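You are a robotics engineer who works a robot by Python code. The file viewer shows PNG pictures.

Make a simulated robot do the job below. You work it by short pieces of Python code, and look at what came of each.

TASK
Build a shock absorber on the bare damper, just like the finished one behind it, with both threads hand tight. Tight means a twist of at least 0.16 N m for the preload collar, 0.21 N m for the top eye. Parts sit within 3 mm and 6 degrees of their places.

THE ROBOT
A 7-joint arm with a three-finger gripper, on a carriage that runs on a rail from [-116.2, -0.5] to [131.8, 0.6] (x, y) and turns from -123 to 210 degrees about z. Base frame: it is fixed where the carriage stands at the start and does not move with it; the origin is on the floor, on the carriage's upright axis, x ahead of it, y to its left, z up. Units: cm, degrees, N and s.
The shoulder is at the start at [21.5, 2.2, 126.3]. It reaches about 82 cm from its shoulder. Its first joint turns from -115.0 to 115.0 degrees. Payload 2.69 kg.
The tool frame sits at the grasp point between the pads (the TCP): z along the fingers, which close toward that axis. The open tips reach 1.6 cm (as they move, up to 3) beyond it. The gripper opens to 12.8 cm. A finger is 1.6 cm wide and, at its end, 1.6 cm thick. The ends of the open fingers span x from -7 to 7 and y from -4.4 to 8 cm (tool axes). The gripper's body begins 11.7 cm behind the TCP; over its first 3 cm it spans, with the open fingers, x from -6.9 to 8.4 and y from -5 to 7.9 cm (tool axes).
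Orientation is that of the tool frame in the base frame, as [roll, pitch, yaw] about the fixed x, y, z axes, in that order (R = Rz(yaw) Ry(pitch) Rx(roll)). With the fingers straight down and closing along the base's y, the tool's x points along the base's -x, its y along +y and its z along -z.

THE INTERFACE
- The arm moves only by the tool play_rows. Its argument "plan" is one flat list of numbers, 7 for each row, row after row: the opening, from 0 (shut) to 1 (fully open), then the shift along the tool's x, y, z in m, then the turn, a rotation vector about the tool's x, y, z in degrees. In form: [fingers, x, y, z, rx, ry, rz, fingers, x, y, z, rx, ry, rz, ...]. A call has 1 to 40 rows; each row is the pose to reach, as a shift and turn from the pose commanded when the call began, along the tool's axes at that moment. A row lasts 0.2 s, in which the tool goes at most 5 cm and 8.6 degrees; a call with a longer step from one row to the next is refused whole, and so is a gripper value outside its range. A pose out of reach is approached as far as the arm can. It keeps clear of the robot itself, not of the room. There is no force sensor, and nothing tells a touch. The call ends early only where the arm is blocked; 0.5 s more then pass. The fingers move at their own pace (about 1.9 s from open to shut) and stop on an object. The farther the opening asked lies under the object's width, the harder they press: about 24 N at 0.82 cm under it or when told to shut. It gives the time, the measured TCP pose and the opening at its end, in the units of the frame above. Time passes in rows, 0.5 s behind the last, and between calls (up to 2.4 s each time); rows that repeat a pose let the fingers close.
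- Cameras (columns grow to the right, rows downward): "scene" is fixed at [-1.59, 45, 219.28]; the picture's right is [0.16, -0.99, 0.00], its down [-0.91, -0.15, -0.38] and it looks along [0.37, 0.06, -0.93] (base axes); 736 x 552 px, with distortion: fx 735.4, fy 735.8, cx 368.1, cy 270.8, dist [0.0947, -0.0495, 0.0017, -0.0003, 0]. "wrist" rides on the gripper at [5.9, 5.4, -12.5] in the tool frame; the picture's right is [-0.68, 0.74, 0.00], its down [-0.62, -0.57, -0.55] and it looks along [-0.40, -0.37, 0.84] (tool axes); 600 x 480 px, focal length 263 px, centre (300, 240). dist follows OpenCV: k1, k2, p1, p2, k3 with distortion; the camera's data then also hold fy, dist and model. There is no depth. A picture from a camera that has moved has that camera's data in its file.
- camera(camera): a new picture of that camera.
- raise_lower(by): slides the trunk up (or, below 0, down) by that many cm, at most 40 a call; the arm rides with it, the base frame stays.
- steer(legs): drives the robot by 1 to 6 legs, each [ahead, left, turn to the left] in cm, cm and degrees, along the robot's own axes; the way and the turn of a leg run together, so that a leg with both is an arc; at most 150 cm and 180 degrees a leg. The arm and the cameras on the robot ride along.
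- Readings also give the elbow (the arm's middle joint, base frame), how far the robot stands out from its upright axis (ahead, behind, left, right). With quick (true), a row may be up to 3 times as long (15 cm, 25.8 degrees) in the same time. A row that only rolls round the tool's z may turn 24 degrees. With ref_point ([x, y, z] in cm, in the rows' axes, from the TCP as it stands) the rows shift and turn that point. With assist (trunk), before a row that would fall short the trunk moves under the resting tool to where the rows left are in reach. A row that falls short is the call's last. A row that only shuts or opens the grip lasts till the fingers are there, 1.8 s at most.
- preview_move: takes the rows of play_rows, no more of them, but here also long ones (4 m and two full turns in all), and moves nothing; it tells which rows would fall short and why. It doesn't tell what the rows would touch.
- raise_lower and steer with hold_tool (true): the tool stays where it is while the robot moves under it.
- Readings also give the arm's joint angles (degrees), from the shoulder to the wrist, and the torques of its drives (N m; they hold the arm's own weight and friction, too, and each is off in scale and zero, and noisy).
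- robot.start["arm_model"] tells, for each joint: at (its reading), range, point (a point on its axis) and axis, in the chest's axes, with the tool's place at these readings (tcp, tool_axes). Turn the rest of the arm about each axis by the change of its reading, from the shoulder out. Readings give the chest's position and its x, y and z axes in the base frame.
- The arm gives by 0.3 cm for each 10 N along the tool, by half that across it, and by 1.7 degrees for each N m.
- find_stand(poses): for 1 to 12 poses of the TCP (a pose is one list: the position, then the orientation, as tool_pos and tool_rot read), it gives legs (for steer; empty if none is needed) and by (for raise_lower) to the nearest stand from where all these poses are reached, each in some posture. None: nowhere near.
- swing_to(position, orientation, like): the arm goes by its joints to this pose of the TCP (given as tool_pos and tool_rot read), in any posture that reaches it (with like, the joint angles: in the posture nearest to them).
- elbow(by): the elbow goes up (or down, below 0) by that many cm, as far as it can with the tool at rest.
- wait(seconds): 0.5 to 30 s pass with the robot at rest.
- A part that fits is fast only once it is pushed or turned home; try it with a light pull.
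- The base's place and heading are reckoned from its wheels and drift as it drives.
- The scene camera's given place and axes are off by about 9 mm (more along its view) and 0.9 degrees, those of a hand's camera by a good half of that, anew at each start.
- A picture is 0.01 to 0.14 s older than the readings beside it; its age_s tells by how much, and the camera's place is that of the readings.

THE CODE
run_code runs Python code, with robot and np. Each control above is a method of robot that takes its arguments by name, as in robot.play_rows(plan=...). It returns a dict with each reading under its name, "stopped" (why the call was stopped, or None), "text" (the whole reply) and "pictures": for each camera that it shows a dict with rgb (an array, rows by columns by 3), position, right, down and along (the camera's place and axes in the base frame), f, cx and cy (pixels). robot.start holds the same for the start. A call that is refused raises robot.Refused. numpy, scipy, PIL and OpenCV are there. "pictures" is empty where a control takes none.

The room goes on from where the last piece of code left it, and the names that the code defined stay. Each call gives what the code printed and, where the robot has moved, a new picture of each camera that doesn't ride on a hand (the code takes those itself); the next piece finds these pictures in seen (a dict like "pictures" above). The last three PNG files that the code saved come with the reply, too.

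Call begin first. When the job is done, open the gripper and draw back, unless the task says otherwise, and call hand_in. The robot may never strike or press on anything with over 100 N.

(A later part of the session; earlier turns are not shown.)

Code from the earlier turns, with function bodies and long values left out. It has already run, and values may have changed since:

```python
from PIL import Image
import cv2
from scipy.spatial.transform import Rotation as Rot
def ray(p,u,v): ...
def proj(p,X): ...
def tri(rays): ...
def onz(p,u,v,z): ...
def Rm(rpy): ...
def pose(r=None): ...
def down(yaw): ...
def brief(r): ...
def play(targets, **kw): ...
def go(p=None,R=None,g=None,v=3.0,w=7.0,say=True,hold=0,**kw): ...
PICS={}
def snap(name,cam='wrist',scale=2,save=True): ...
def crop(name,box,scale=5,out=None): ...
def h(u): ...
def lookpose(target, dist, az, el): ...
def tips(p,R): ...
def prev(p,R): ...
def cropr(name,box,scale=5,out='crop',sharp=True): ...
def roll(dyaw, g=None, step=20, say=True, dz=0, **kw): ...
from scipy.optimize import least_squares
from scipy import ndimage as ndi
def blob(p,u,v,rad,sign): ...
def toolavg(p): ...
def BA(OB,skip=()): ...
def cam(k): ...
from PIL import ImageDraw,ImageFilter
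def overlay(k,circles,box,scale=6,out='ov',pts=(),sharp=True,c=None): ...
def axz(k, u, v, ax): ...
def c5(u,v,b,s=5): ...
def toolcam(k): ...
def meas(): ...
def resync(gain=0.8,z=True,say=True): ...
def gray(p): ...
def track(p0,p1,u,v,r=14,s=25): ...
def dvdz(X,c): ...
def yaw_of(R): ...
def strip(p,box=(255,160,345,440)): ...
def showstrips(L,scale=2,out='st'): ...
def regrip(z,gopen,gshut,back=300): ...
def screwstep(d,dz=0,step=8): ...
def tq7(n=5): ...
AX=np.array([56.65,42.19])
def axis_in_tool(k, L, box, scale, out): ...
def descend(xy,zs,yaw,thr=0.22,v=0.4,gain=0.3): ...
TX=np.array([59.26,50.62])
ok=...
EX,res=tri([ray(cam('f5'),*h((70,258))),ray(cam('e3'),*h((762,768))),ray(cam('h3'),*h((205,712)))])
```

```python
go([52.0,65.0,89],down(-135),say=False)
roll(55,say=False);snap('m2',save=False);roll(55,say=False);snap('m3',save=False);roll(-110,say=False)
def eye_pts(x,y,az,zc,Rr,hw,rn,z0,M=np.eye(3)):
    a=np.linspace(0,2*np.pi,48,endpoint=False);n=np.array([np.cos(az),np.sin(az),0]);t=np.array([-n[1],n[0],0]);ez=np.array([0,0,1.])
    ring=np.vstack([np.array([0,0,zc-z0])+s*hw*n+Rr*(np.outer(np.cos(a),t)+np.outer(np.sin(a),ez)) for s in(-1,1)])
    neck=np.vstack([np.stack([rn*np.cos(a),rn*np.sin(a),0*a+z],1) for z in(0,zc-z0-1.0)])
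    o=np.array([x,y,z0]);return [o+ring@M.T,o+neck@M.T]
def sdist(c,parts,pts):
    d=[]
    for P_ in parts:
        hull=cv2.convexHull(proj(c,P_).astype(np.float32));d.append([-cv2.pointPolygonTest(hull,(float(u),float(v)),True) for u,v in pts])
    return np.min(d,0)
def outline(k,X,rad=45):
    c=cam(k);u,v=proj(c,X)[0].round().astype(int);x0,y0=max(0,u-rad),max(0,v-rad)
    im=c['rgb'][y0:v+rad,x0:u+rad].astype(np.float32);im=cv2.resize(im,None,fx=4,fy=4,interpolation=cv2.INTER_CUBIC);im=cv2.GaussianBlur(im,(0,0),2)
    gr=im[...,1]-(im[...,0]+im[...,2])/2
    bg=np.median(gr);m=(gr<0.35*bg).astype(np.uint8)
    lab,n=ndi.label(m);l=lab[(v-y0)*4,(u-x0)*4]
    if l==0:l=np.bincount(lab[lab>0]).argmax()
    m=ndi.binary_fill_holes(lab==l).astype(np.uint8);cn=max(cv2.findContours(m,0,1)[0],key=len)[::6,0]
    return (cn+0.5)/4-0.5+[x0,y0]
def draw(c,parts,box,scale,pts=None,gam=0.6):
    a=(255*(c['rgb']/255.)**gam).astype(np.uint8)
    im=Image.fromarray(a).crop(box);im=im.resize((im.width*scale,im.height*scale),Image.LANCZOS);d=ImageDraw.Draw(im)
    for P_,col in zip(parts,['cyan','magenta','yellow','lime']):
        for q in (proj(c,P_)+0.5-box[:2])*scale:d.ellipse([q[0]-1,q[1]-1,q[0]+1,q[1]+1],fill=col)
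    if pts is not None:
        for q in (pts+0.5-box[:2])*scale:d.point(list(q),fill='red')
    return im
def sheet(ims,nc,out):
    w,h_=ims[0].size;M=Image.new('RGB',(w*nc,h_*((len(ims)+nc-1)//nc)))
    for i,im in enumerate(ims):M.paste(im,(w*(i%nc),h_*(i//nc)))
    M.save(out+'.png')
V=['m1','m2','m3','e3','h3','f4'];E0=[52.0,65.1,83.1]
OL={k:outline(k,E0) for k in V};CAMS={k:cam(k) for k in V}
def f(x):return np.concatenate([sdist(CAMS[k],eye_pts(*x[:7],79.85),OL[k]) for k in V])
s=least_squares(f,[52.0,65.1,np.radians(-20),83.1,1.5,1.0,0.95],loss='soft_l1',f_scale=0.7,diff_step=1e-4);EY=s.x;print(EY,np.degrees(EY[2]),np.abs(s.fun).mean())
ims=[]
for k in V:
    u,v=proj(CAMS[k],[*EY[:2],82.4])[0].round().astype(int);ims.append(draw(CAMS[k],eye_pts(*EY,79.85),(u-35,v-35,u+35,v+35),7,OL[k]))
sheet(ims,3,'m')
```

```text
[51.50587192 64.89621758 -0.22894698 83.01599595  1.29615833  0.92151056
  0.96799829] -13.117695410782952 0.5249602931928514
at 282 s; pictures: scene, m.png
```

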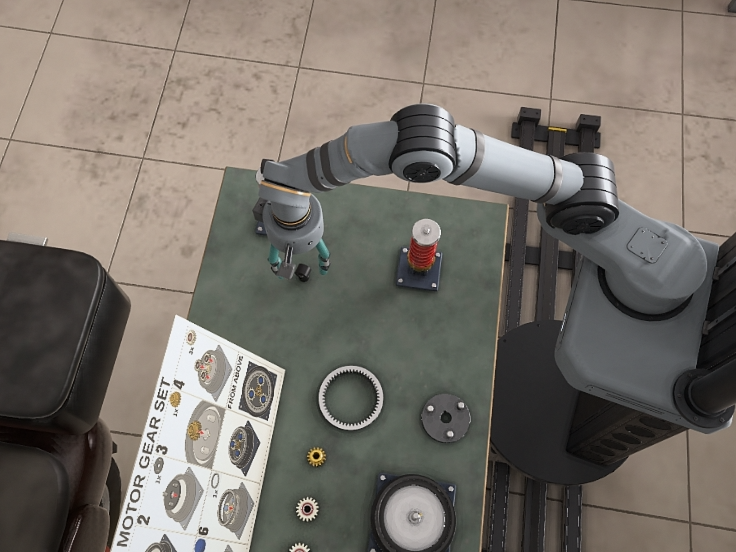

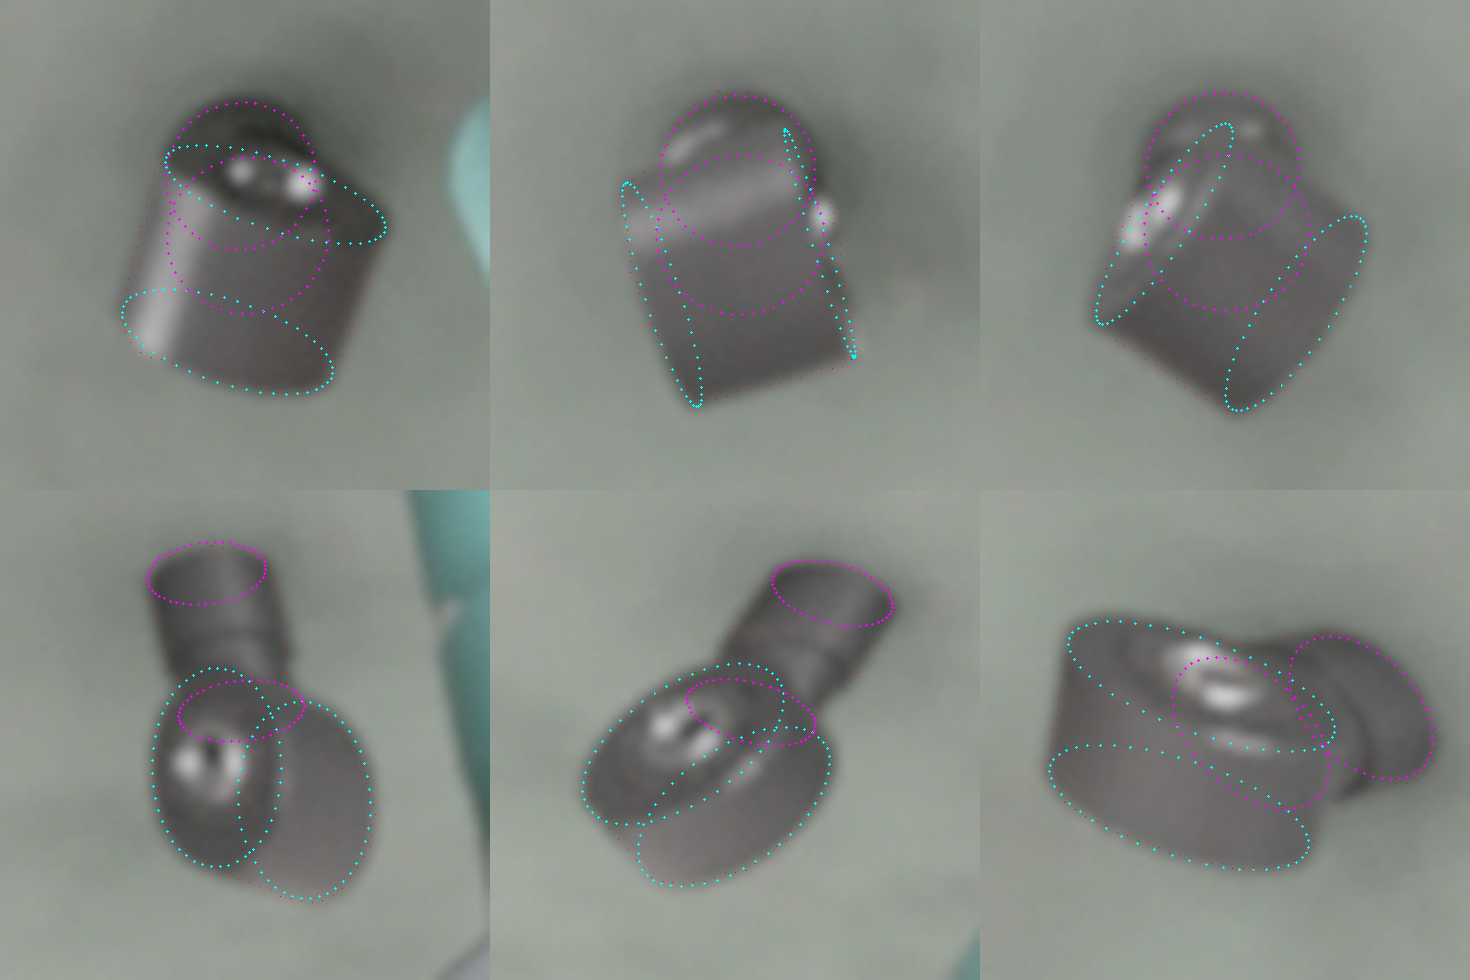

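```python
EX=EY[:2].copy()
go([*EX,88.5],down(-133),g=0.36,hold=1);resync(0.7)
descend(EX,[87,85.5,84.5],-133,v=0.7)
snap('n0',save=False)
for g in [0.24,0.21,0.18,0.1]:
    r=go(g=g,hold=1,say=False);print(g,r['grip_width'])
r=go(g=0.0,hold=2)
snap('n1')
go([*EX,87],v=0.6);snap('n2',save=False)
ims=[draw(cam(k),eye_pts(*EY,79.85,) if k!='n2' else eye_pts(EY[0],EY[1],EY[2],EY[3]+2.5,*EY[4:],79.85+2.5),(260,170,340,250),7) for k in['n0','n1','n2']];sheet(ims,3,'m')
```

```text
t 282.5 pos [51.49, 65.01, 88.5] rot [-180.0, 0.0, -132.9] w 4.62 stop None
   q [17.8, -37.0, 55.8, 75.3, -15.0, 57.0, 35.8] tq [1.0, 0.07, -15.81, -4.73, 0.11, 0.07, 0.0]
err [-0.05  0.07  0.02] [0.05 0.06 0.09]
z 87.00 meas [51.55 64.89 87.01] dz 0.01 w 4.62 tq [-16.09, -4.59, 0.12, 0.01]
z 85.50 meas [51.52 64.84 85.54] dz 0.04 w 4.62 tq [-15.73, -4.86, 0.03, 0.12]
z 84.50 meas [51.47 65.04 84.59] dz 0.09 w 4.62 tq [-16.18, -4.21, 0.08, 0.01]
0.24 3.12
0.21 2.7
0.18 2.64
0.1 2.64
t 289.4 pos [51.55, 65.01, 84.58] rot [179.9, -0.2, -133.0] w 2.64 stop None
   q [17.8, -36.9, 61.1, 74.7, -13.3, 51.4, 37.4] tq [0.37, 0.31, -15.82, -4.71, 0.03, 0.11, 0.04]
t 290.7 pos [51.54, 65.06, 87.05] rot [179.9, 0.0, -133.0] w 2.64 stop None
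   q [17.6, -36.6, 57.7, 75.5, -14.2, 54.6, 36.5] tq [0.14, 0.69, -15.71, -5.05, -0.03, 0.12, -0.01]
at 291 s; pictures: scene, n1.png, m.png
```

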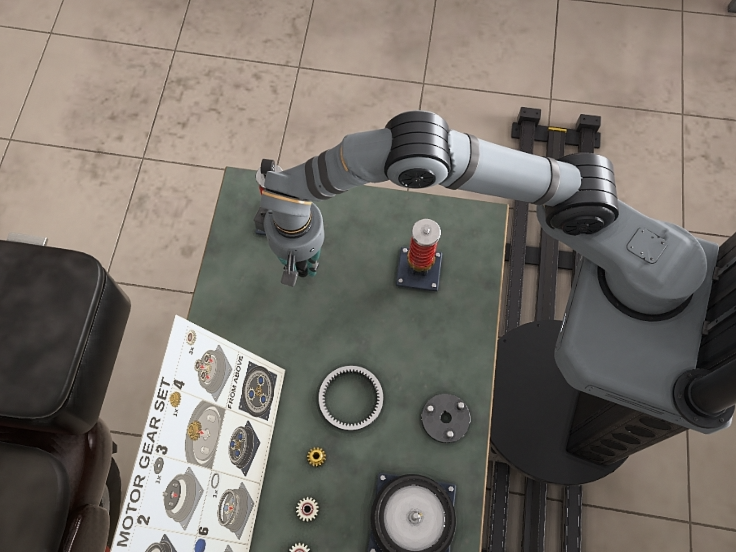

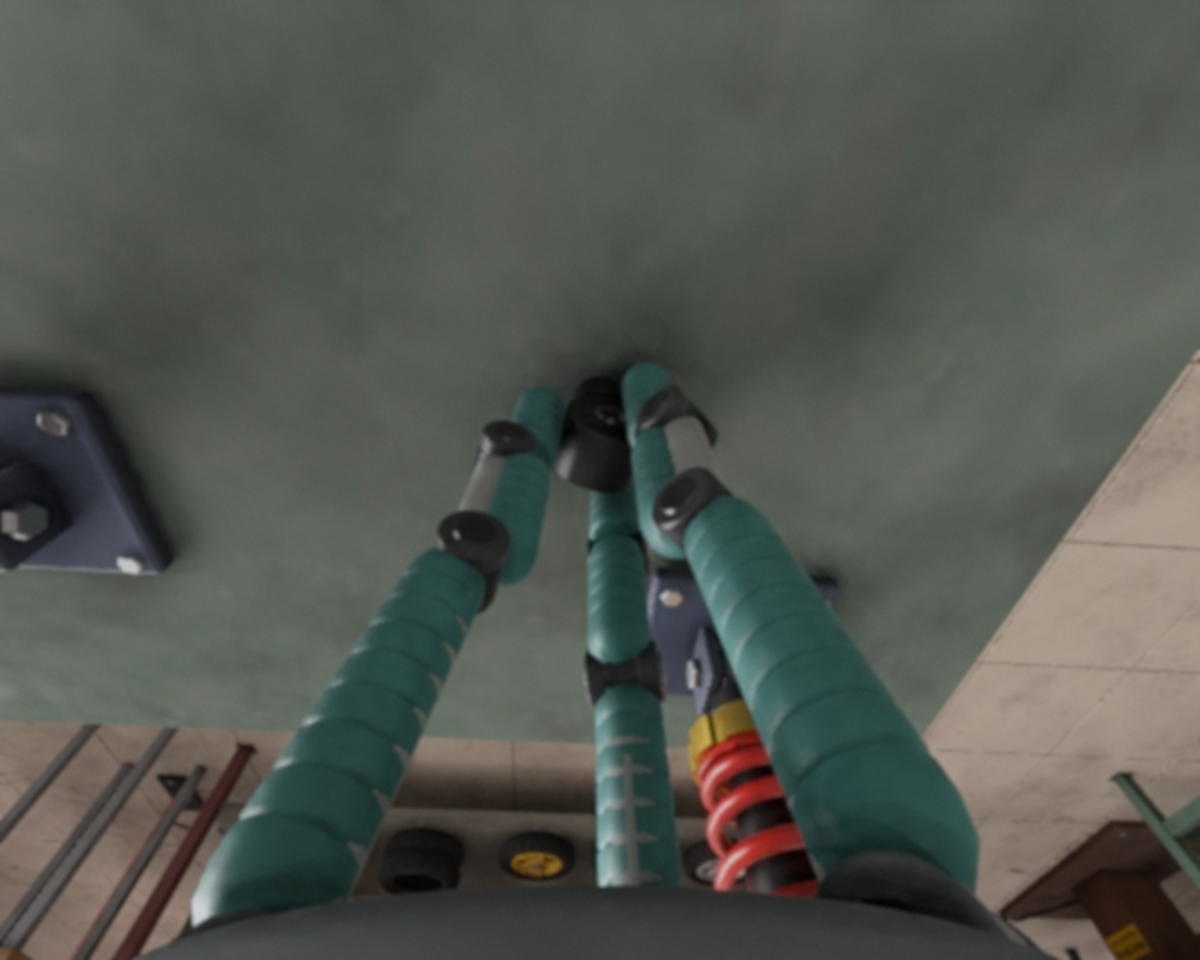

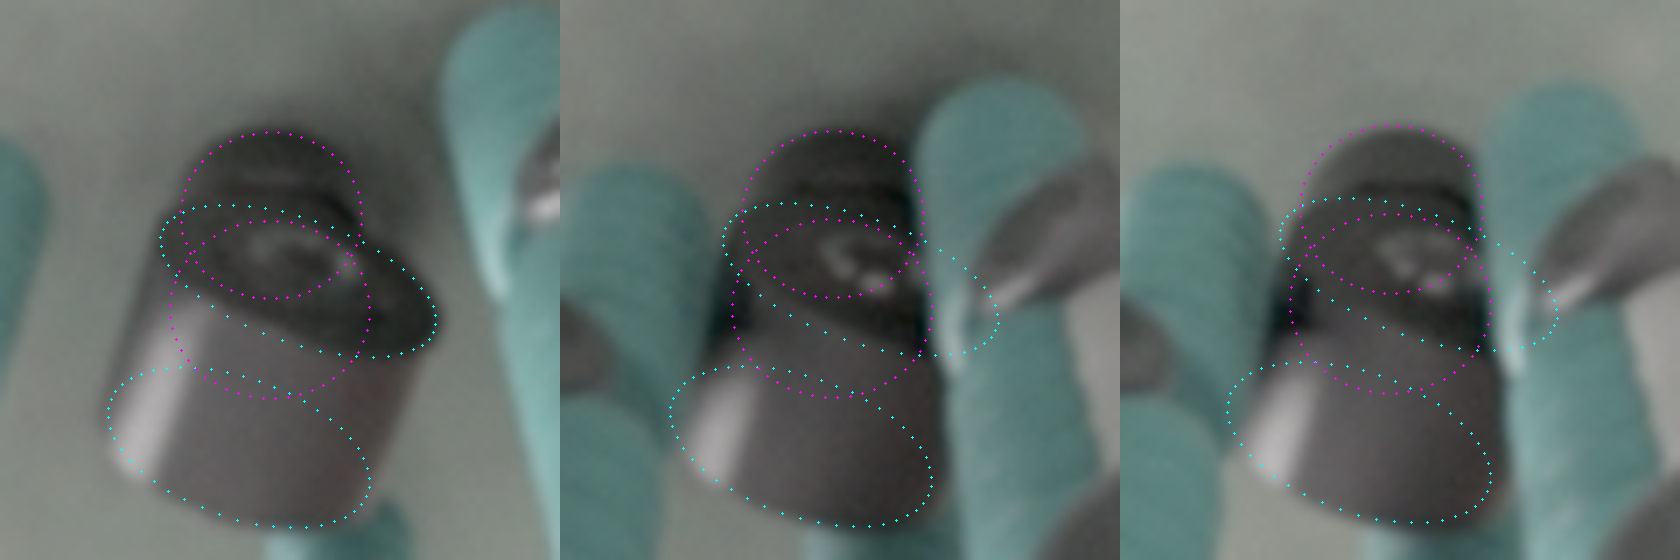

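```python
go([EX[0]-0.5,EX[1]-1,108],v=2.5);go([*AX,108]);roll(193);resync(0.7);go([*AX,107.5],down(60),hold=1);snap('p1');resync(0.5)
def eye_tool(x,y,az,zb,tx=0,ty=0):
    # model in tool frame: (x,y,zb) bottom centre; tilts in deg
    M=Rot.from_rotvec(np.radians([tx,ty,0])).as_matrix()@np.diag([1,-1,-1.])
    return eye_pts(x,y,az,zb+3.16,1.3,0.92,0.96,zb,M)
AZT=np.radians(-13.1+133)
draw(toolcam('p1'),eye_tool(0,0,AZT,4.7),(265,175,335,255),12).save('ov1.png')
```

```text
t 293.0 pos [51.07, 63.85, 107.89] rot [179.8, 0.0, -133.0] w 2.64 stop None
   q [9.8, -27.3, 36.2, 65.0, -28.1, 94.3, 21.2] tq [0.15, 0.76, -14.0, -6.26, -0.07, 0.21, 0.02]
t 295.1 pos [56.8, 42.04, 107.96] rot [179.7, 0.0, -133.0] w 2.64 stop None
   q [31.6, -52.4, -1.1, 122.1, -18.8, 69.1, 33.8] tq [0.2, 0.77, -6.22, -5.66, -0.07, 0.12, -0.01]
t 297.4 pos [56.7, 42.22, 108.01] rot [180.0, 0.2, 59.7] w 2.64 stop None
   q [43.4, -67.9, 4.7, 115.2, -19.4, 70.8, -155.9] tq [0.55, -0.11, -7.97, -5.34, -0.05, 0.03, 0.04]
err [ 0.07 -0.03  0.02] [-0.2   0.09 -0.34]
t 298.1 pos [56.51, 42.28, 107.39] rot [180.0, 0.2, 60.2] w 2.64 stop None
   q [43.5, -68.0, 5.2, 115.8, -18.9, 69.4, -155.8] tq [0.79, 0.29, -7.84, -5.22, 0.06, 0.03, 0.07]
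err [ 0.03  0.02 -0.06] [-0.22  0.1   0.21]
at 298 s; pictures: scene, p1.png, ov1.png
```

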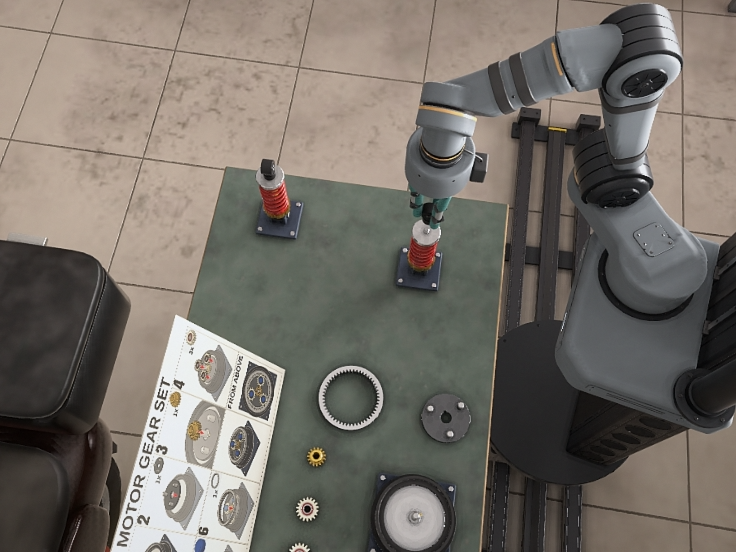

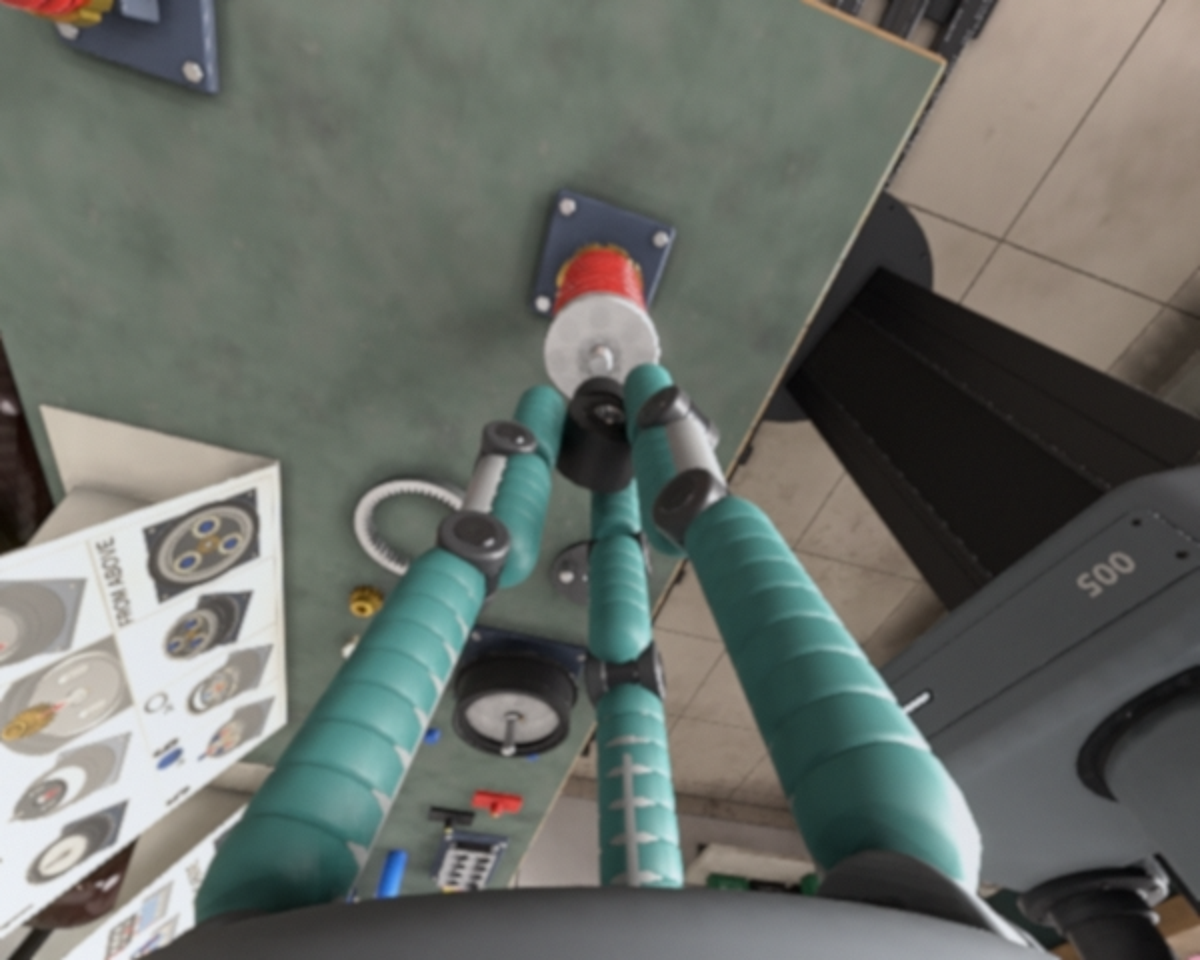

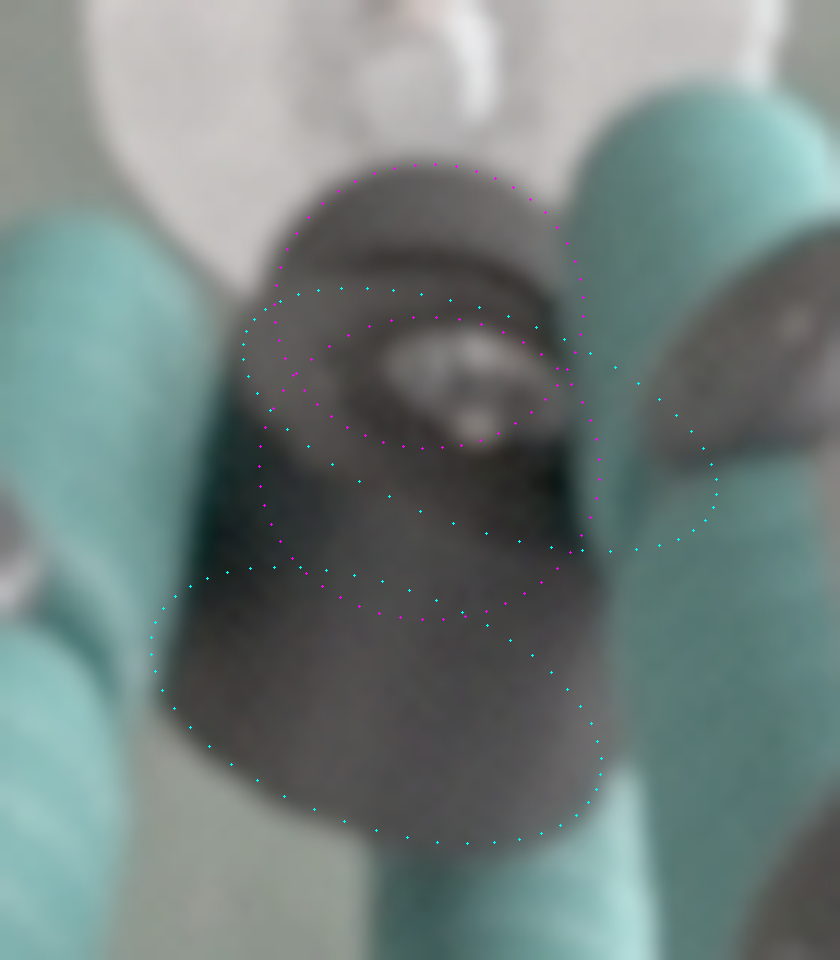

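```python
go([*AX,105],down(60),v=0.8,hold=1);resync(0.5)
ok=descend(AX,[104.5,104.2,104.0,103.8,103.6,103.45,103.3,103.15,103.0,102.85],60,thr=0.17,v=0.4)
snap('p2',save=False)
c=cam('p2');ims=[draw(toolcam('p2'),eye_tool(0,0,AZT,4.7),(255,150,345,255),9)];ims[0].save('ov1.png')
```

```text
t 299.3 pos [56.66, 42.24, 105.04] rot [-179.7, -0.1, 60.0] w 2.64 stop None
   q [44.2, -69.1, 7.3, 119.8, -16.5, 61.6, -152.8] tq [0.92, 0.43, -7.78, -5.53, 0.05, 0.17, -0.02]
err [-0.07 -0.03  0.05] [0.21 0.2  0.1 ]
z 104.50 meas [ 56.68  42.18 104.51] dz 0.01 w 2.64 tq [-7.98, -4.97, -0.07, 0.18]
z 104.20 meas [ 56.65  42.15 104.19] dz -0.01 w 2.64 tq [-8.09, -4.85, 0.03, 0.06]
z 104.00 meas [ 56.61  42.25 103.94] dz -0.06 w 2.64 tq [-8.44, -4.78, 0.03, 0.05]
z 103.80 meas [ 56.6   42.14 103.86] dz 0.06 w 2.64 tq [-7.68, -4.78, 0.09, 0.02]
z 103.60 meas [ 56.72  42.22 103.62] dz 0.02 w 2.64 tq [-7.91, -4.93, 0.05, 0.02]
z 103.45 meas [ 56.73  42.19 103.5 ] dz 0.05 w 2.64 tq [-8.23, -4.79, -0.23, -0.03]
z 103.30 meas [ 56.66  42.22 103.36] dz 0.06 w 2.64 tq [-7.53, -4.71, -0.16, 0.37]
z 103.15 meas [ 56.66  42.22 103.36] dz 0.21 w 2.64 tq [-5.87, -3.39, -0.01, -0.01]
contact
at 304 s; pictures: scene, ov1.png
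```

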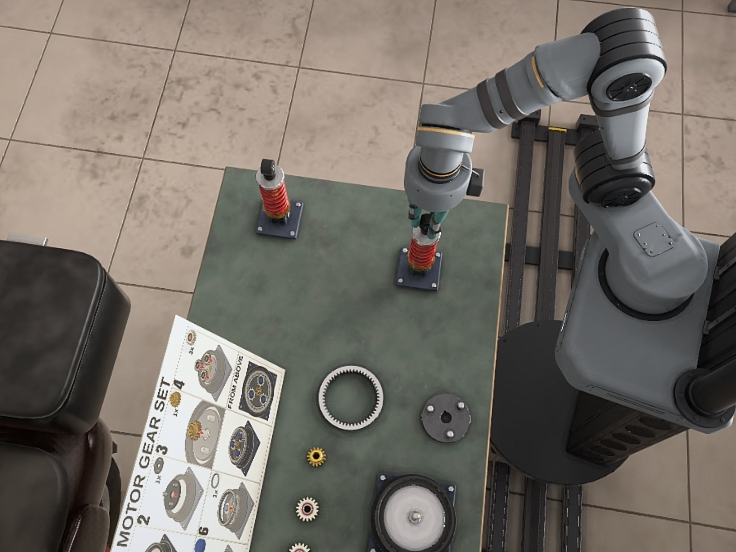

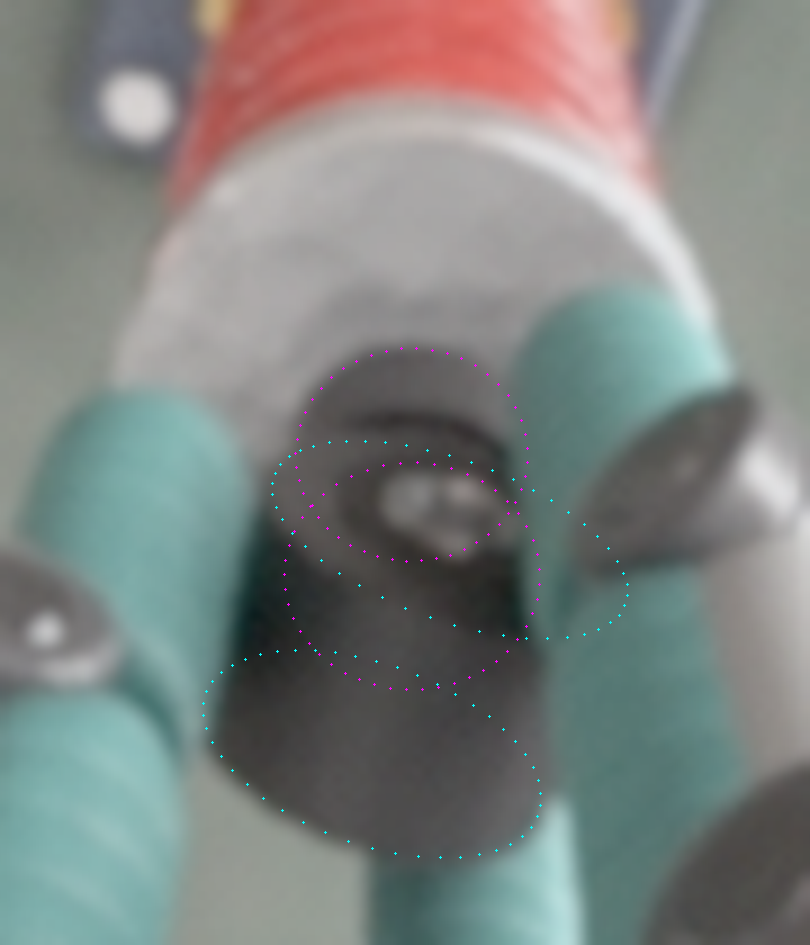

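```python
B=(255,150,345,255);STR=[strip(PICS['p2'],B)]
for i in range(10):
    r=screwstep(-30,dz=-0.008,step=10);STR.append(strip(PICS['t'],B))
    if r['stopped'] or abs(r['joint torques'][6])>0.22:break
def show2(L,nc=6,scale=3,out='st'):
    ims=[Image.fromarray((255*(a/255.)**0.65).astype(np.uint8)).resize((a.shape[1]*scale,a.shape[0]*scale),Image.LANCZOS) for a in L];sheet(ims,nc,out)
show2(STR)
```

```text
z 103.14 yaw 30 meas [ 56.66  42.21 103.37] lag 0.2 w 2.64 J7 -121.1 tq3 -6.36 tq7 0.04
z 103.13 yaw -0 meas [ 56.64  42.18 103.44] lag 0.2 w 2.64 J7 -90.6 tq3 -6.42 tq7 0.01
z 103.13 yaw -30 meas [ 56.65  42.17 103.41] lag 0.2 w 2.64 J7 -60.9 tq3 -6.53 tq7 0.06
z 103.12 yaw -60 meas [ 56.69  42.17 103.32] lag 0.1 w 2.64 J7 -31.0 tq3 -6.04 tq7 0.03
z 103.11 yaw -90 meas [ 56.6   42.22 103.3 ] lag 0.0 w 2.64 J7 -1.3 tq3 -5.89 tq7 0.1
z 103.10 yaw -120 meas [ 56.62  42.12 103.35] lag 0.1 w 2.64 J7 28.0 tq3 -6.99 tq7 0.06
z 103.09 yaw -150 meas [ 56.61  42.23 103.28] lag -0.1 w 2.64 J7 57.7 tq3 -6.06 tq7 0.05
z 103.09 yaw -180 meas [ 56.56  42.21 103.28] lag -0.2 w 2.64 J7 88.3 tq3 -6.43 tq7 0.04
z 103.08 yaw 150 meas [ 56.6   42.24 103.25] lag 0.1 w 2.64 J7 116.4 tq3 -6.34 tq7 0.08
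z 103.07 yaw 120 meas [ 56.69  42.27 103.24] lag -0.2 w 2.64 J7 145.6 tq3 -5.08 tq7 0.06
at 313 s; pictures: scene, st.png
```

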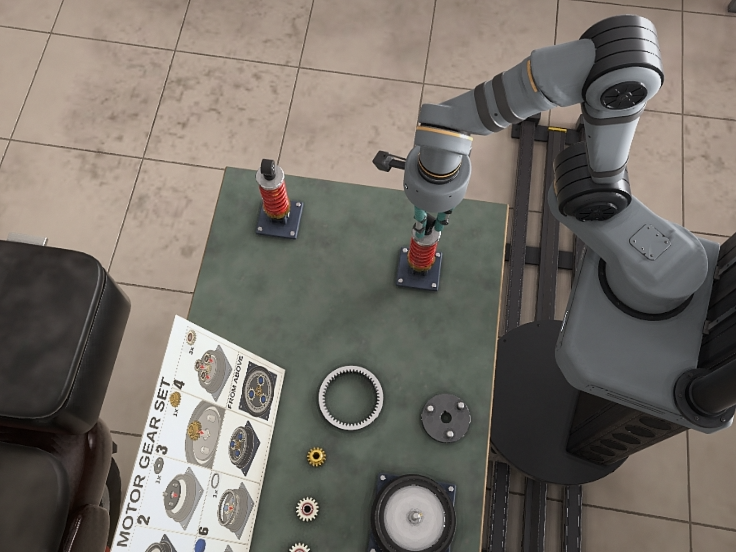

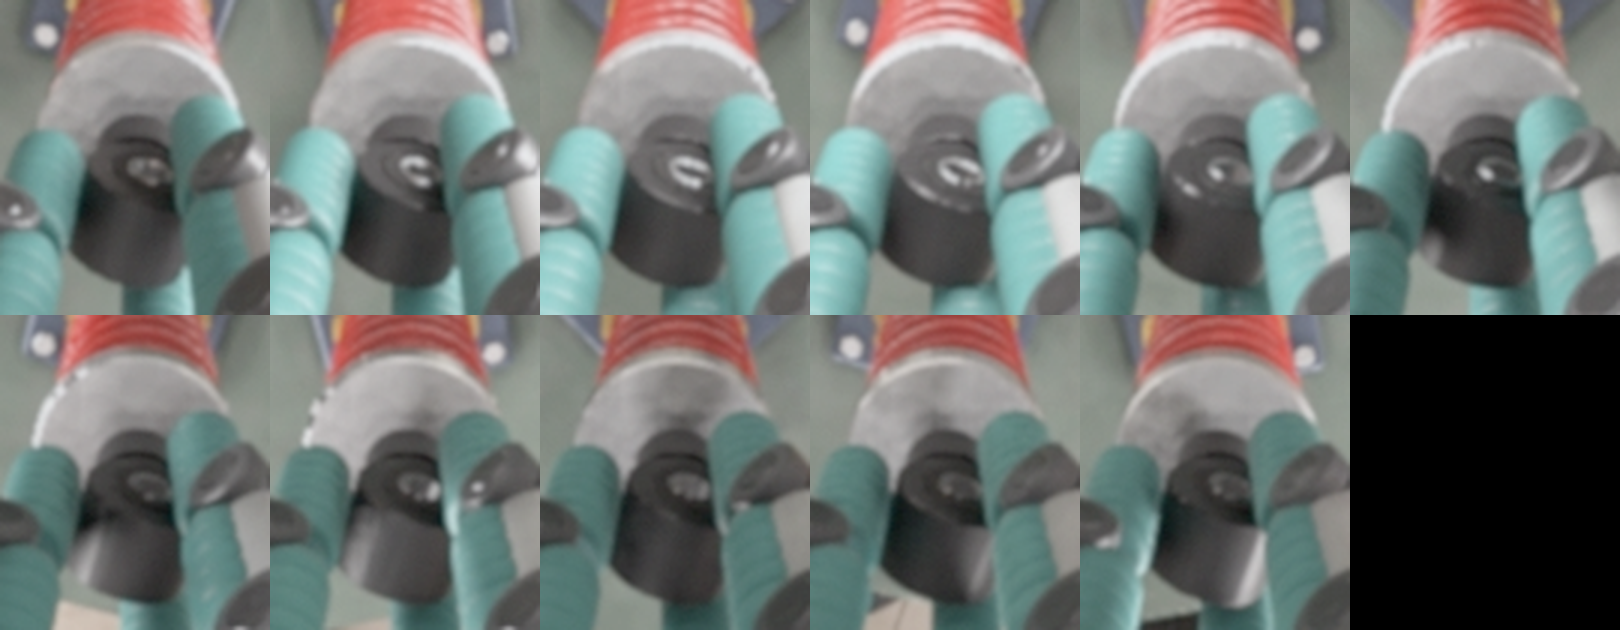

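```python
for z in [103.25,103.4,103.5,103.25]:
    r=go([*AX,z],hold=1,say=False);p=snap('t',save=False);print(z,toolavg(p)[0].round(2),r['joint torques'])
```

```text
103.25 [ 56.69  42.28 103.24] [0.52, -0.19, -6.45, -4.21, -0.04, -0.08, 0.02]
103.4 [ 56.69  42.27 103.24] [0.83, 0.18, -7.55, -5.92, -0.06, -0.04, 0.0]
103.5 [ 56.69  42.27 103.25] [1.02, 0.22, -8.56, -6.12, -0.18, 0.31, 0.03]
103.25 [ 56.69  42.27 103.24] [0.73, 0.45, -7.41, -4.9, -0.11, 0.5, -0.02]
at 315 s; pictures: scene
```

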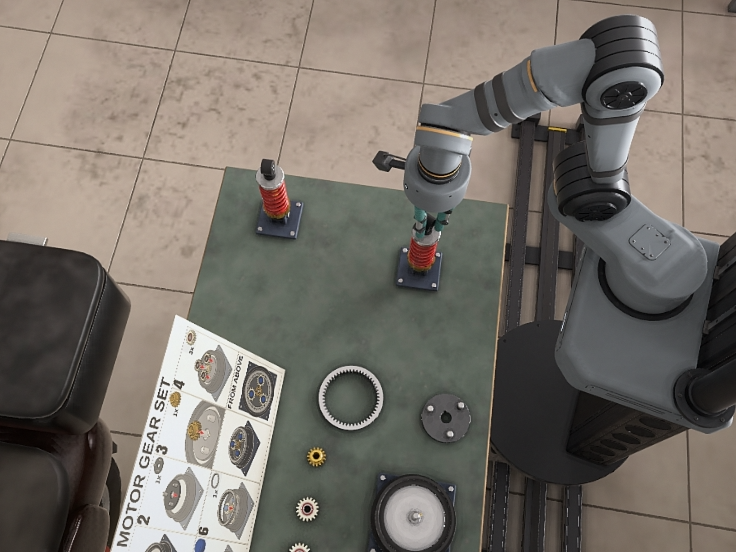

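```python
AX=np.array([56.65,42.2])
def stroke(z,stepdeg=30,feed=0.13,lim=0.2):
    regrip(z,0.36,0.1,300)
    L=[strip(PICS['open'],B),strip(snap('t',save=False),B)]
    go([*AX,z-0.05],say=False);n=int(300/stepdeg);hit=False;zs=[]
    for i in range(n):
        r=screwstep(-stepdeg,dz=-feed/n,step=min(10,stepdeg/2));zs.append(toolavg(PICS['t'])[0][2])
        if r['stopped'] or abs(r['joint torques'][6])>lim:hit=True;break
    L.append(strip(PICS['t'],B));return hit,np.mean(zs[-3:]),L
hit,z,L=stroke(103.24)
if not hit:
    hit,z,L2=stroke(z-0.01);L+=L2
print(hit,z);show2(L)
```

```text
err [-0.03 -0.02  0.04] [ 0.22 -0.14  0.29]
t 322.1 pos [56.64, 42.12, 103.17] rot [-179.9, -0.2, 59.9] w 2.55 stop None
   q [44.5, -69.5, 9.6, 121.9, -15.2, 56.5, -150.8] tq [0.69, 0.31, -8.21, -5.9, -0.2, -0.57, 0.0]
z 103.18 yaw 30 meas [ 56.64  42.19 103.31] lag 0.1 w 2.55 J7 -120.8 tq3 -7.4 tq7 0.09
z 103.16 yaw 0 meas [ 56.58  42.18 103.24] lag 0.0 w 2.55 J7 -90.9 tq3 -7.73 tq7 0.06
z 103.15 yaw -30 meas [ 56.56  42.21 103.27] lag -0.1 w 2.55 J7 -61.2 tq3 -7.42 tq7 0.07
z 103.14 yaw -60 meas [ 56.55  42.15 103.25] lag -0.1 w 2.55 J7 -31.5 tq3 -7.1 tq7 0.07
z 103.12 yaw -90 meas [ 56.54  42.26 103.2 ] lag -0.3 w 2.55 J7 -2.2 tq3 -6.54 tq7 0.09
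z 103.11 yaw -120 meas [ 56.57  42.23 103.16] lag -0.1 w 2.55 J7 28.0 tq3 -6.08 tq7 0.0
z 103.10 yaw -150 meas [ 56.6   42.33 103.1 ] lag -0.1 w 2.55 J7 57.1 tq3 -6.59 tq7 0.11
z 103.09 yaw -180 meas [ 56.72  42.25 103.13] lag -0.2 w 2.55 J7 86.2 tq3 -6.91 tq7 0.07
z 103.07 yaw 150 meas [ 56.68  42.25 103.12] lag -0.2 w 2.55 J7 116.3 tq3 -6.48 tq7 0.07
z 103.06 yaw 120 meas [ 56.69  42.24 103.16] lag -0.1 w 2.55 J7 144.5 tq3 -6.11 tq7 0.07
err [-0.03 -0.03 -0.02] [-0.09 -0.12  0.04]
t 338.7 pos [56.56, 42.29, 103.07] rot [179.8, 0.0, 59.8] w 2.63 stop None
   q [44.4, -69.6, 9.8, 121.9, -15.2, 56.4, -150.6] tq [0.55, 0.22, -7.93, -4.44, -0.1, 0.29, 0.0]
z 103.06 yaw 30 meas [ 56.56  42.24 103.07] lag -0.2 w 2.63 J7 -120.6 tq3 -7.8 tq7 -0.01
z 103.05 yaw 0 meas [ 56.56  42.22 103.11] lag 0.1 w 2.63 J7 -91.0 tq3 -8.33 tq7 0.08
z 103.04 yaw -30 meas [ 56.58  42.19 103.06] lag -0.4 w 2.63 J7 -61.1 tq3 -8.16 tq7 0.05
z 103.03 yaw -60 meas [ 56.56  42.2  103.05] lag -0.2 w 2.63 J7 -31.6 tq3 -7.58 tq7 0.03
z 103.01 yaw -90 meas [ 56.63  42.3  103.01] lag -0.3 w 2.63 J7 -2.1 tq3 -7.48 tq7 0.09
z 103.00 yaw -120 meas [ 56.57  42.25 103.08] lag -0.4 w 2.63 J7 27.3 tq3 -7.27 tq7 0.03
z 102.99 yaw -150 meas [ 56.69  42.24 103.09] lag -0.2 w 2.63 J7 57.3 tq3 -7.78 tq7 0.05
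z 102.97 yaw -180 meas [ 56.64  42.14 103.03] lag -0.3 w 2.63 J7 86.7 tq3 -7.64 tq7 0.05
z 102.96 yaw 150 meas [ 56.68  42.18 103.06] lag -0.3 w 2.63 J7 115.9 tq3 -7.53 tq7 0.06
z 102.95 yaw 120 meas [ 56.64  42.2  103.09] lag -0.5 w 2.63 J7 145.4 tq3 -6.56 tq7 0.09
False 103.05874463044712
at 349 s; pictures: scene, st.png
```

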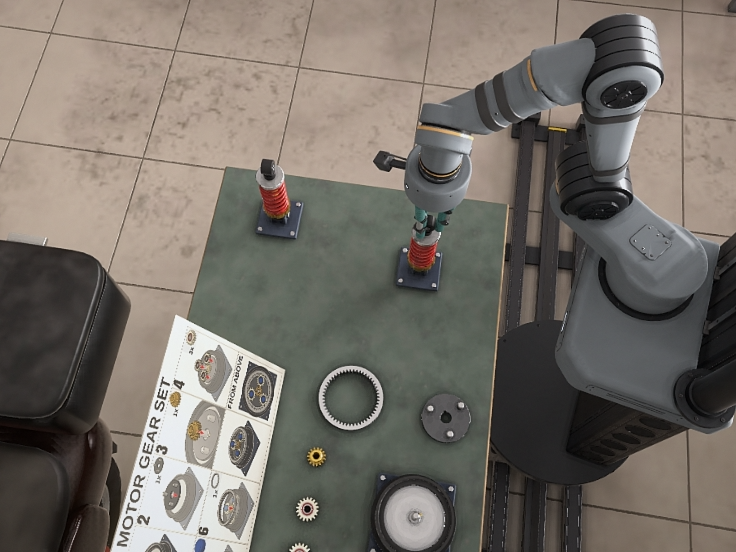

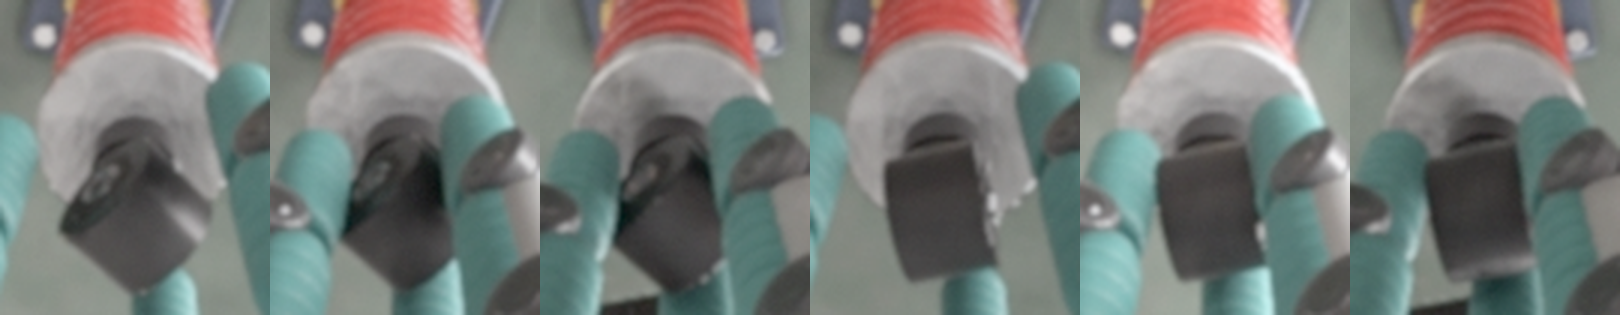

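```python
hit,z,L=stroke(103.03,20,0.105)
if not hit:
    hit,z,L2=stroke(z-0.01,20,0.105);L+=L2
print(hit,z);show2(L)
```

```text
err [0.07 0.11 0.02] [-0.24  0.01  0.17]
t 355.9 pos [56.77, 42.26, 102.98] rot [-179.8, -0.2, 60.1] w 2.65 stop None
   q [44.9, -69.9, 9.8, 121.9, -14.9, 56.0, -151.0] tq [0.72, 0.39, -8.0, -4.93, -0.07, 0.1, 0.06]
z 102.97 yaw 40 meas [ 56.75  42.16 103.06] lag -0.3 w 2.65 J7 -130.9 tq3 -7.98 tq7 0.07
z 102.97 yaw 20 meas [ 56.73  42.17 103.1 ] lag -0.4 w 2.65 J7 -110.9 tq3 -7.61 tq7 0.08
z 102.96 yaw 0 meas [ 56.74  42.17 103.04] lag -0.5 w 2.65 J7 -90.3 tq3 -7.46 tq7 0.06
z 102.95 yaw -20 meas [ 56.71  42.2  102.97] lag -0.5 w 2.65 J7 -70.2 tq3 -7.15 tq7 0.09
z 102.94 yaw -40 meas [ 56.66  42.25 103.01] lag -0.1 w 2.65 J7 -50.7 tq3 -7.38 tq7 0.05
z 102.94 yaw -60 meas [ 56.71  42.24 102.98] lag -0.6 w 2.65 J7 -30.3 tq3 -7.85 tq7 0.07
z 102.93 yaw -80 meas [ 56.63  42.18 102.98] lag -0.2 w 2.65 J7 -10.9 tq3 -7.81 tq7 0.06
z 102.92 yaw -100 meas [ 56.67  42.24 102.97] lag -0.2 w 2.65 J7 8.9 tq3 -7.67 tq7 0.05
z 102.92 yaw -120 meas [ 56.62  42.23 102.92] lag -0.1 w 2.65 J7 28.6 tq3 -7.51 tq7 0.08
z 102.91 yaw -140 meas [ 56.63  42.2  102.98] lag -0.4 w 2.65 J7 48.3 tq3 -6.69 tq7 0.1
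z 102.90 yaw -160 meas [ 56.6   42.23 102.91] lag -0.2 w 2.65 J7 67.8 tq3 -6.73 tq7 0.11
z 102.90 yaw -180 meas [ 56.65  42.23 102.91] lag -0.4 w 2.65 J7 88.5 tq3 -6.65 tq7 -0.01
z 102.89 yaw 160 meas [ 56.58  42.27 102.95] lag -0.0 w 2.65 J7 107.6 tq3 -6.97 tq7 0.08
z 102.88 yaw 140 meas [ 56.63  42.37 102.95] lag -0.4 w 2.65 J7 127.2 tq3 -7.04 tq7 0.08
z 102.87 yaw 120 meas [ 56.6   42.37 102.95] lag -0.4 w 2.65 J7 145.9 tq3 -6.52 tq7 0.11
err [-0.09 -0.   -0.02] [0.16 0.06 0.2 ]
t 374.2 pos [56.69, 42.23, 102.8] rot [-179.9, -0.2, 60.3] w 2.53 stop None
   q [44.9, -69.9, 10.1, 122.2, -14.8, 55.5, -151.0] tq [1.03, 0.56, -8.53, -5.38, -0.41, -0.21, 0.02]
z 102.88 yaw 40 meas [ 56.71  42.16 102.86] lag -0.5 w 2.53 J7 -130.6 tq3 -7.93 tq7 0.0
z 102.88 yaw 20 meas [ 56.68  42.17 102.92] lag -0.5 w 2.53 J7 -110.3 tq3 -8.11 tq7 0.04
z 102.87 yaw 0 meas [ 56.49  42.12 102.86] lag -0.4 w 2.53 J7 -90.5 tq3 -7.76 tq7 0.09
z 102.86 yaw -20 meas [ 56.57  42.15 102.9 ] lag -0.4 w 2.53 J7 -70.7 tq3 -7.98 tq7 0.08
z 102.86 yaw -40 meas [ 56.48  42.17 102.87] lag -0.4 w 2.53 J7 -50.8 tq3 -7.87 tq7 0.08
z 102.85 yaw -60 meas [ 56.54  42.17 102.85] lag -0.6 w 2.53 J7 -30.9 tq3 -7.59 tq7 0.0
z 102.84 yaw -80 meas [ 56.5   42.2  102.87] lag -0.5 w 2.53 J7 -11.4 tq3 -7.49 tq7 0.05
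z 102.83 yaw -100 meas [ 56.48  42.26 102.78] lag -0.4 w 2.53 J7 9.2 tq3 -7.95 tq7 0.05
z 102.83 yaw -120 meas [ 56.54  42.33 102.84] lag -0.4 w 2.53 J7 28.7 tq3 -7.72 tq7 0.06
z 102.82 yaw -140 meas [ 56.58  42.33 102.79] lag -0.3 w 2.53 J7 48.3 tq3 -7.3 tq7 0.06
z 102.81 yaw -160 meas [ 56.62  42.4  102.77] lag -0.2 w 2.53 J7 67.9 tq3 -6.73 tq7 0.01
z 102.81 yaw -180 meas [ 56.68  42.37 102.81] lag -0.4 w 2.53 J7 87.6 tq3 -7.27 tq7 0.03
z 102.80 yaw 160 meas [ 56.61  42.24 102.84] lag -0.5 w 2.53 J7 107.1 tq3 -6.19 tq7 0.04
z 102.79 yaw 140 meas [ 56.7   42.16 102.79] lag -0.2 w 2.53 J7 127.0 tq3 -6.7 tq7 0.03
z 102.79 yaw 120 meas [ 56.66  42.23 102.8 ] lag -0.4 w 2.53 J7 146.2 tq3 -6.26 tq7 0.06
False 102.808752801386
at 385 s; pictures: scene, st.png
```

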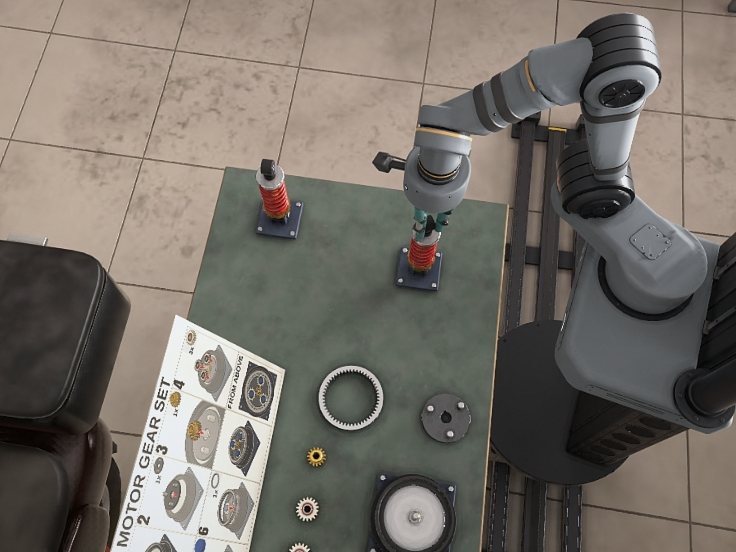

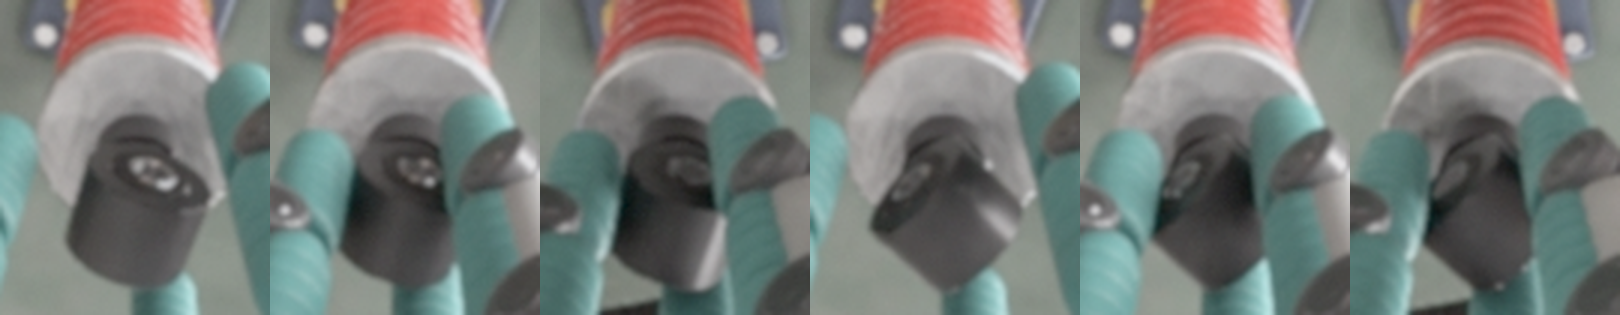

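```python
hit,z,L=stroke(102.8,12,0.105,0.17)
if not hit:
    hit,z,L2=stroke(z-0.01,12,0.105,0.17);L+=L2
print(hit,z);show2(L)
```

```text
err [ 0.14 -0.02 -0.11] [ 0.15 -0.02 -0.29]
t 392.0 pos [56.62, 42.16, 102.87] rot [-179.9, -0.2, 60.0] w 2.64 stop None
   q [45.0, -70.3, 10.1, 122.1, -14.9, 55.5, -150.4] tq [0.3, 0.1, -8.09, -4.5, 0.14, 0.04, 0.08]
z 102.75 yaw 48 meas [ 56.63  42.12 102.9 ] lag 0.1 w 2.64 J7 -138.6 tq3 -7.22 tq7 0.09
z 102.74 yaw 36 meas [ 56.67  42.21 102.85] lag -0.3 w 2.64 J7 -126.3 tq3 -7.22 tq7 0.06
z 102.74 yaw 24 meas [ 56.58  42.19 102.89] lag -0.3 w 2.64 J7 -114.3 tq3 -7.95 tq7 0.08
z 102.73 yaw 12 meas [ 56.6   42.12 102.8 ] lag -0.2 w 2.64 J7 -102.2 tq3 -7.62 tq7 0.09
z 102.73 yaw 0 meas [ 56.53  42.2  102.74] lag -0.4 w 2.64 J7 -90.1 tq3 -7.26 tq7 0.06
z 102.72 yaw -12 meas [ 56.57  42.23 102.81] lag -0.0 w 2.64 J7 -78.5 tq3 -7.94 tq7 -0.03
z 102.72 yaw -24 meas [ 56.54  42.18 102.76] lag -0.2 w 2.64 J7 -66.6 tq3 -7.9 tq7 0.12
z 102.72 yaw -36 meas [ 56.51  42.17 102.79] lag -0.2 w 2.64 J7 -54.8 tq3 -8.18 tq7 0.05
z 102.71 yaw -48 meas [ 56.61  42.19 102.78] lag -0.4 w 2.64 J7 -42.8 tq3 -8.11 tq7 0.06
z 102.71 yaw -60 meas [ 56.59  42.25 102.82] lag -0.3 w 2.64 J7 -31.0 tq3 -8.16 tq7 0.01
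z 102.70 yaw -72 meas [ 56.67  42.21 102.9 ] lag -0.3 w 2.64 J7 -19.1 tq3 -8.01 tq7 0.08
z 102.70 yaw -84 meas [ 56.66  42.25 102.83] lag -0.1 w 2.64 J7 -7.3 tq3 -7.85 tq7 0.07
z 102.70 yaw -96 meas [ 56.65  42.25 102.86] lag -0.2 w 2.64 J7 4.5 tq3 -7.83 tq7 0.08
z 102.69 yaw -108 meas [ 56.64  42.32 102.92] lag -0.4 w 2.64 J7 16.5 tq3 -7.36 tq7 0.07
z 102.69 yaw -120 meas [ 56.64  42.32 102.82] lag -0.3 w 2.64 J7 28.2 tq3 -7.42 tq7 0.04
z 102.68 yaw -132 meas [ 56.62  42.28 102.85] lag -0.3 w 2.64 J7 40.0 tq3 -7.66 tq7 0.04
z 102.68 yaw -144 meas [ 56.63  42.19 102.76] lag -0.2 w 2.64 J7 51.7 tq3 -7.23 tq7 0.1
z 102.67 yaw -156 meas [ 56.66  42.19 102.76] lag -0.1 w 2.64 J7 64.2 tq3 -6.78 tq7 0.08
z 102.67 yaw -168 meas [ 56.65  42.15 102.74] lag -0.2 w 2.64 J7 76.1 tq3 -7.4 tq7 0.07
z 102.67 yaw -180 meas [ 56.66  42.2  102.72] lag -0.4 w 2.64 J7 87.9 tq3 -7.47 tq7 0.07
z 102.66 yaw 168 meas [ 56.65  42.16 102.77] lag -0.0 w 2.64 J7 99.4 tq3 -7.27 tq7 0.07
z 102.66 yaw 156 meas [ 56.64  42.17 102.74] lag -0.0 w 2.64 J7 110.9 tq3 -6.63 tq7 0.05
z 102.65 yaw 144 meas [ 56.65  42.2  102.74] lag 0.1 w 2.64 J7 122.6 tq3 -6.59 tq7 0.14
z 102.65 yaw 132 meas [ 56.73  42.12 102.85] lag -0.1 w 2.64 J7 134.3 tq3 -6.44 tq7 0.16
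z 102.65 yaw 120 meas [ 56.7   42.1  102.87] lag 0.2 w 2.64 J7 145.4 tq3 -6.53 tq7 0.18
True 102.82044400482958
at 411 s; pictures: scene, st.png
```

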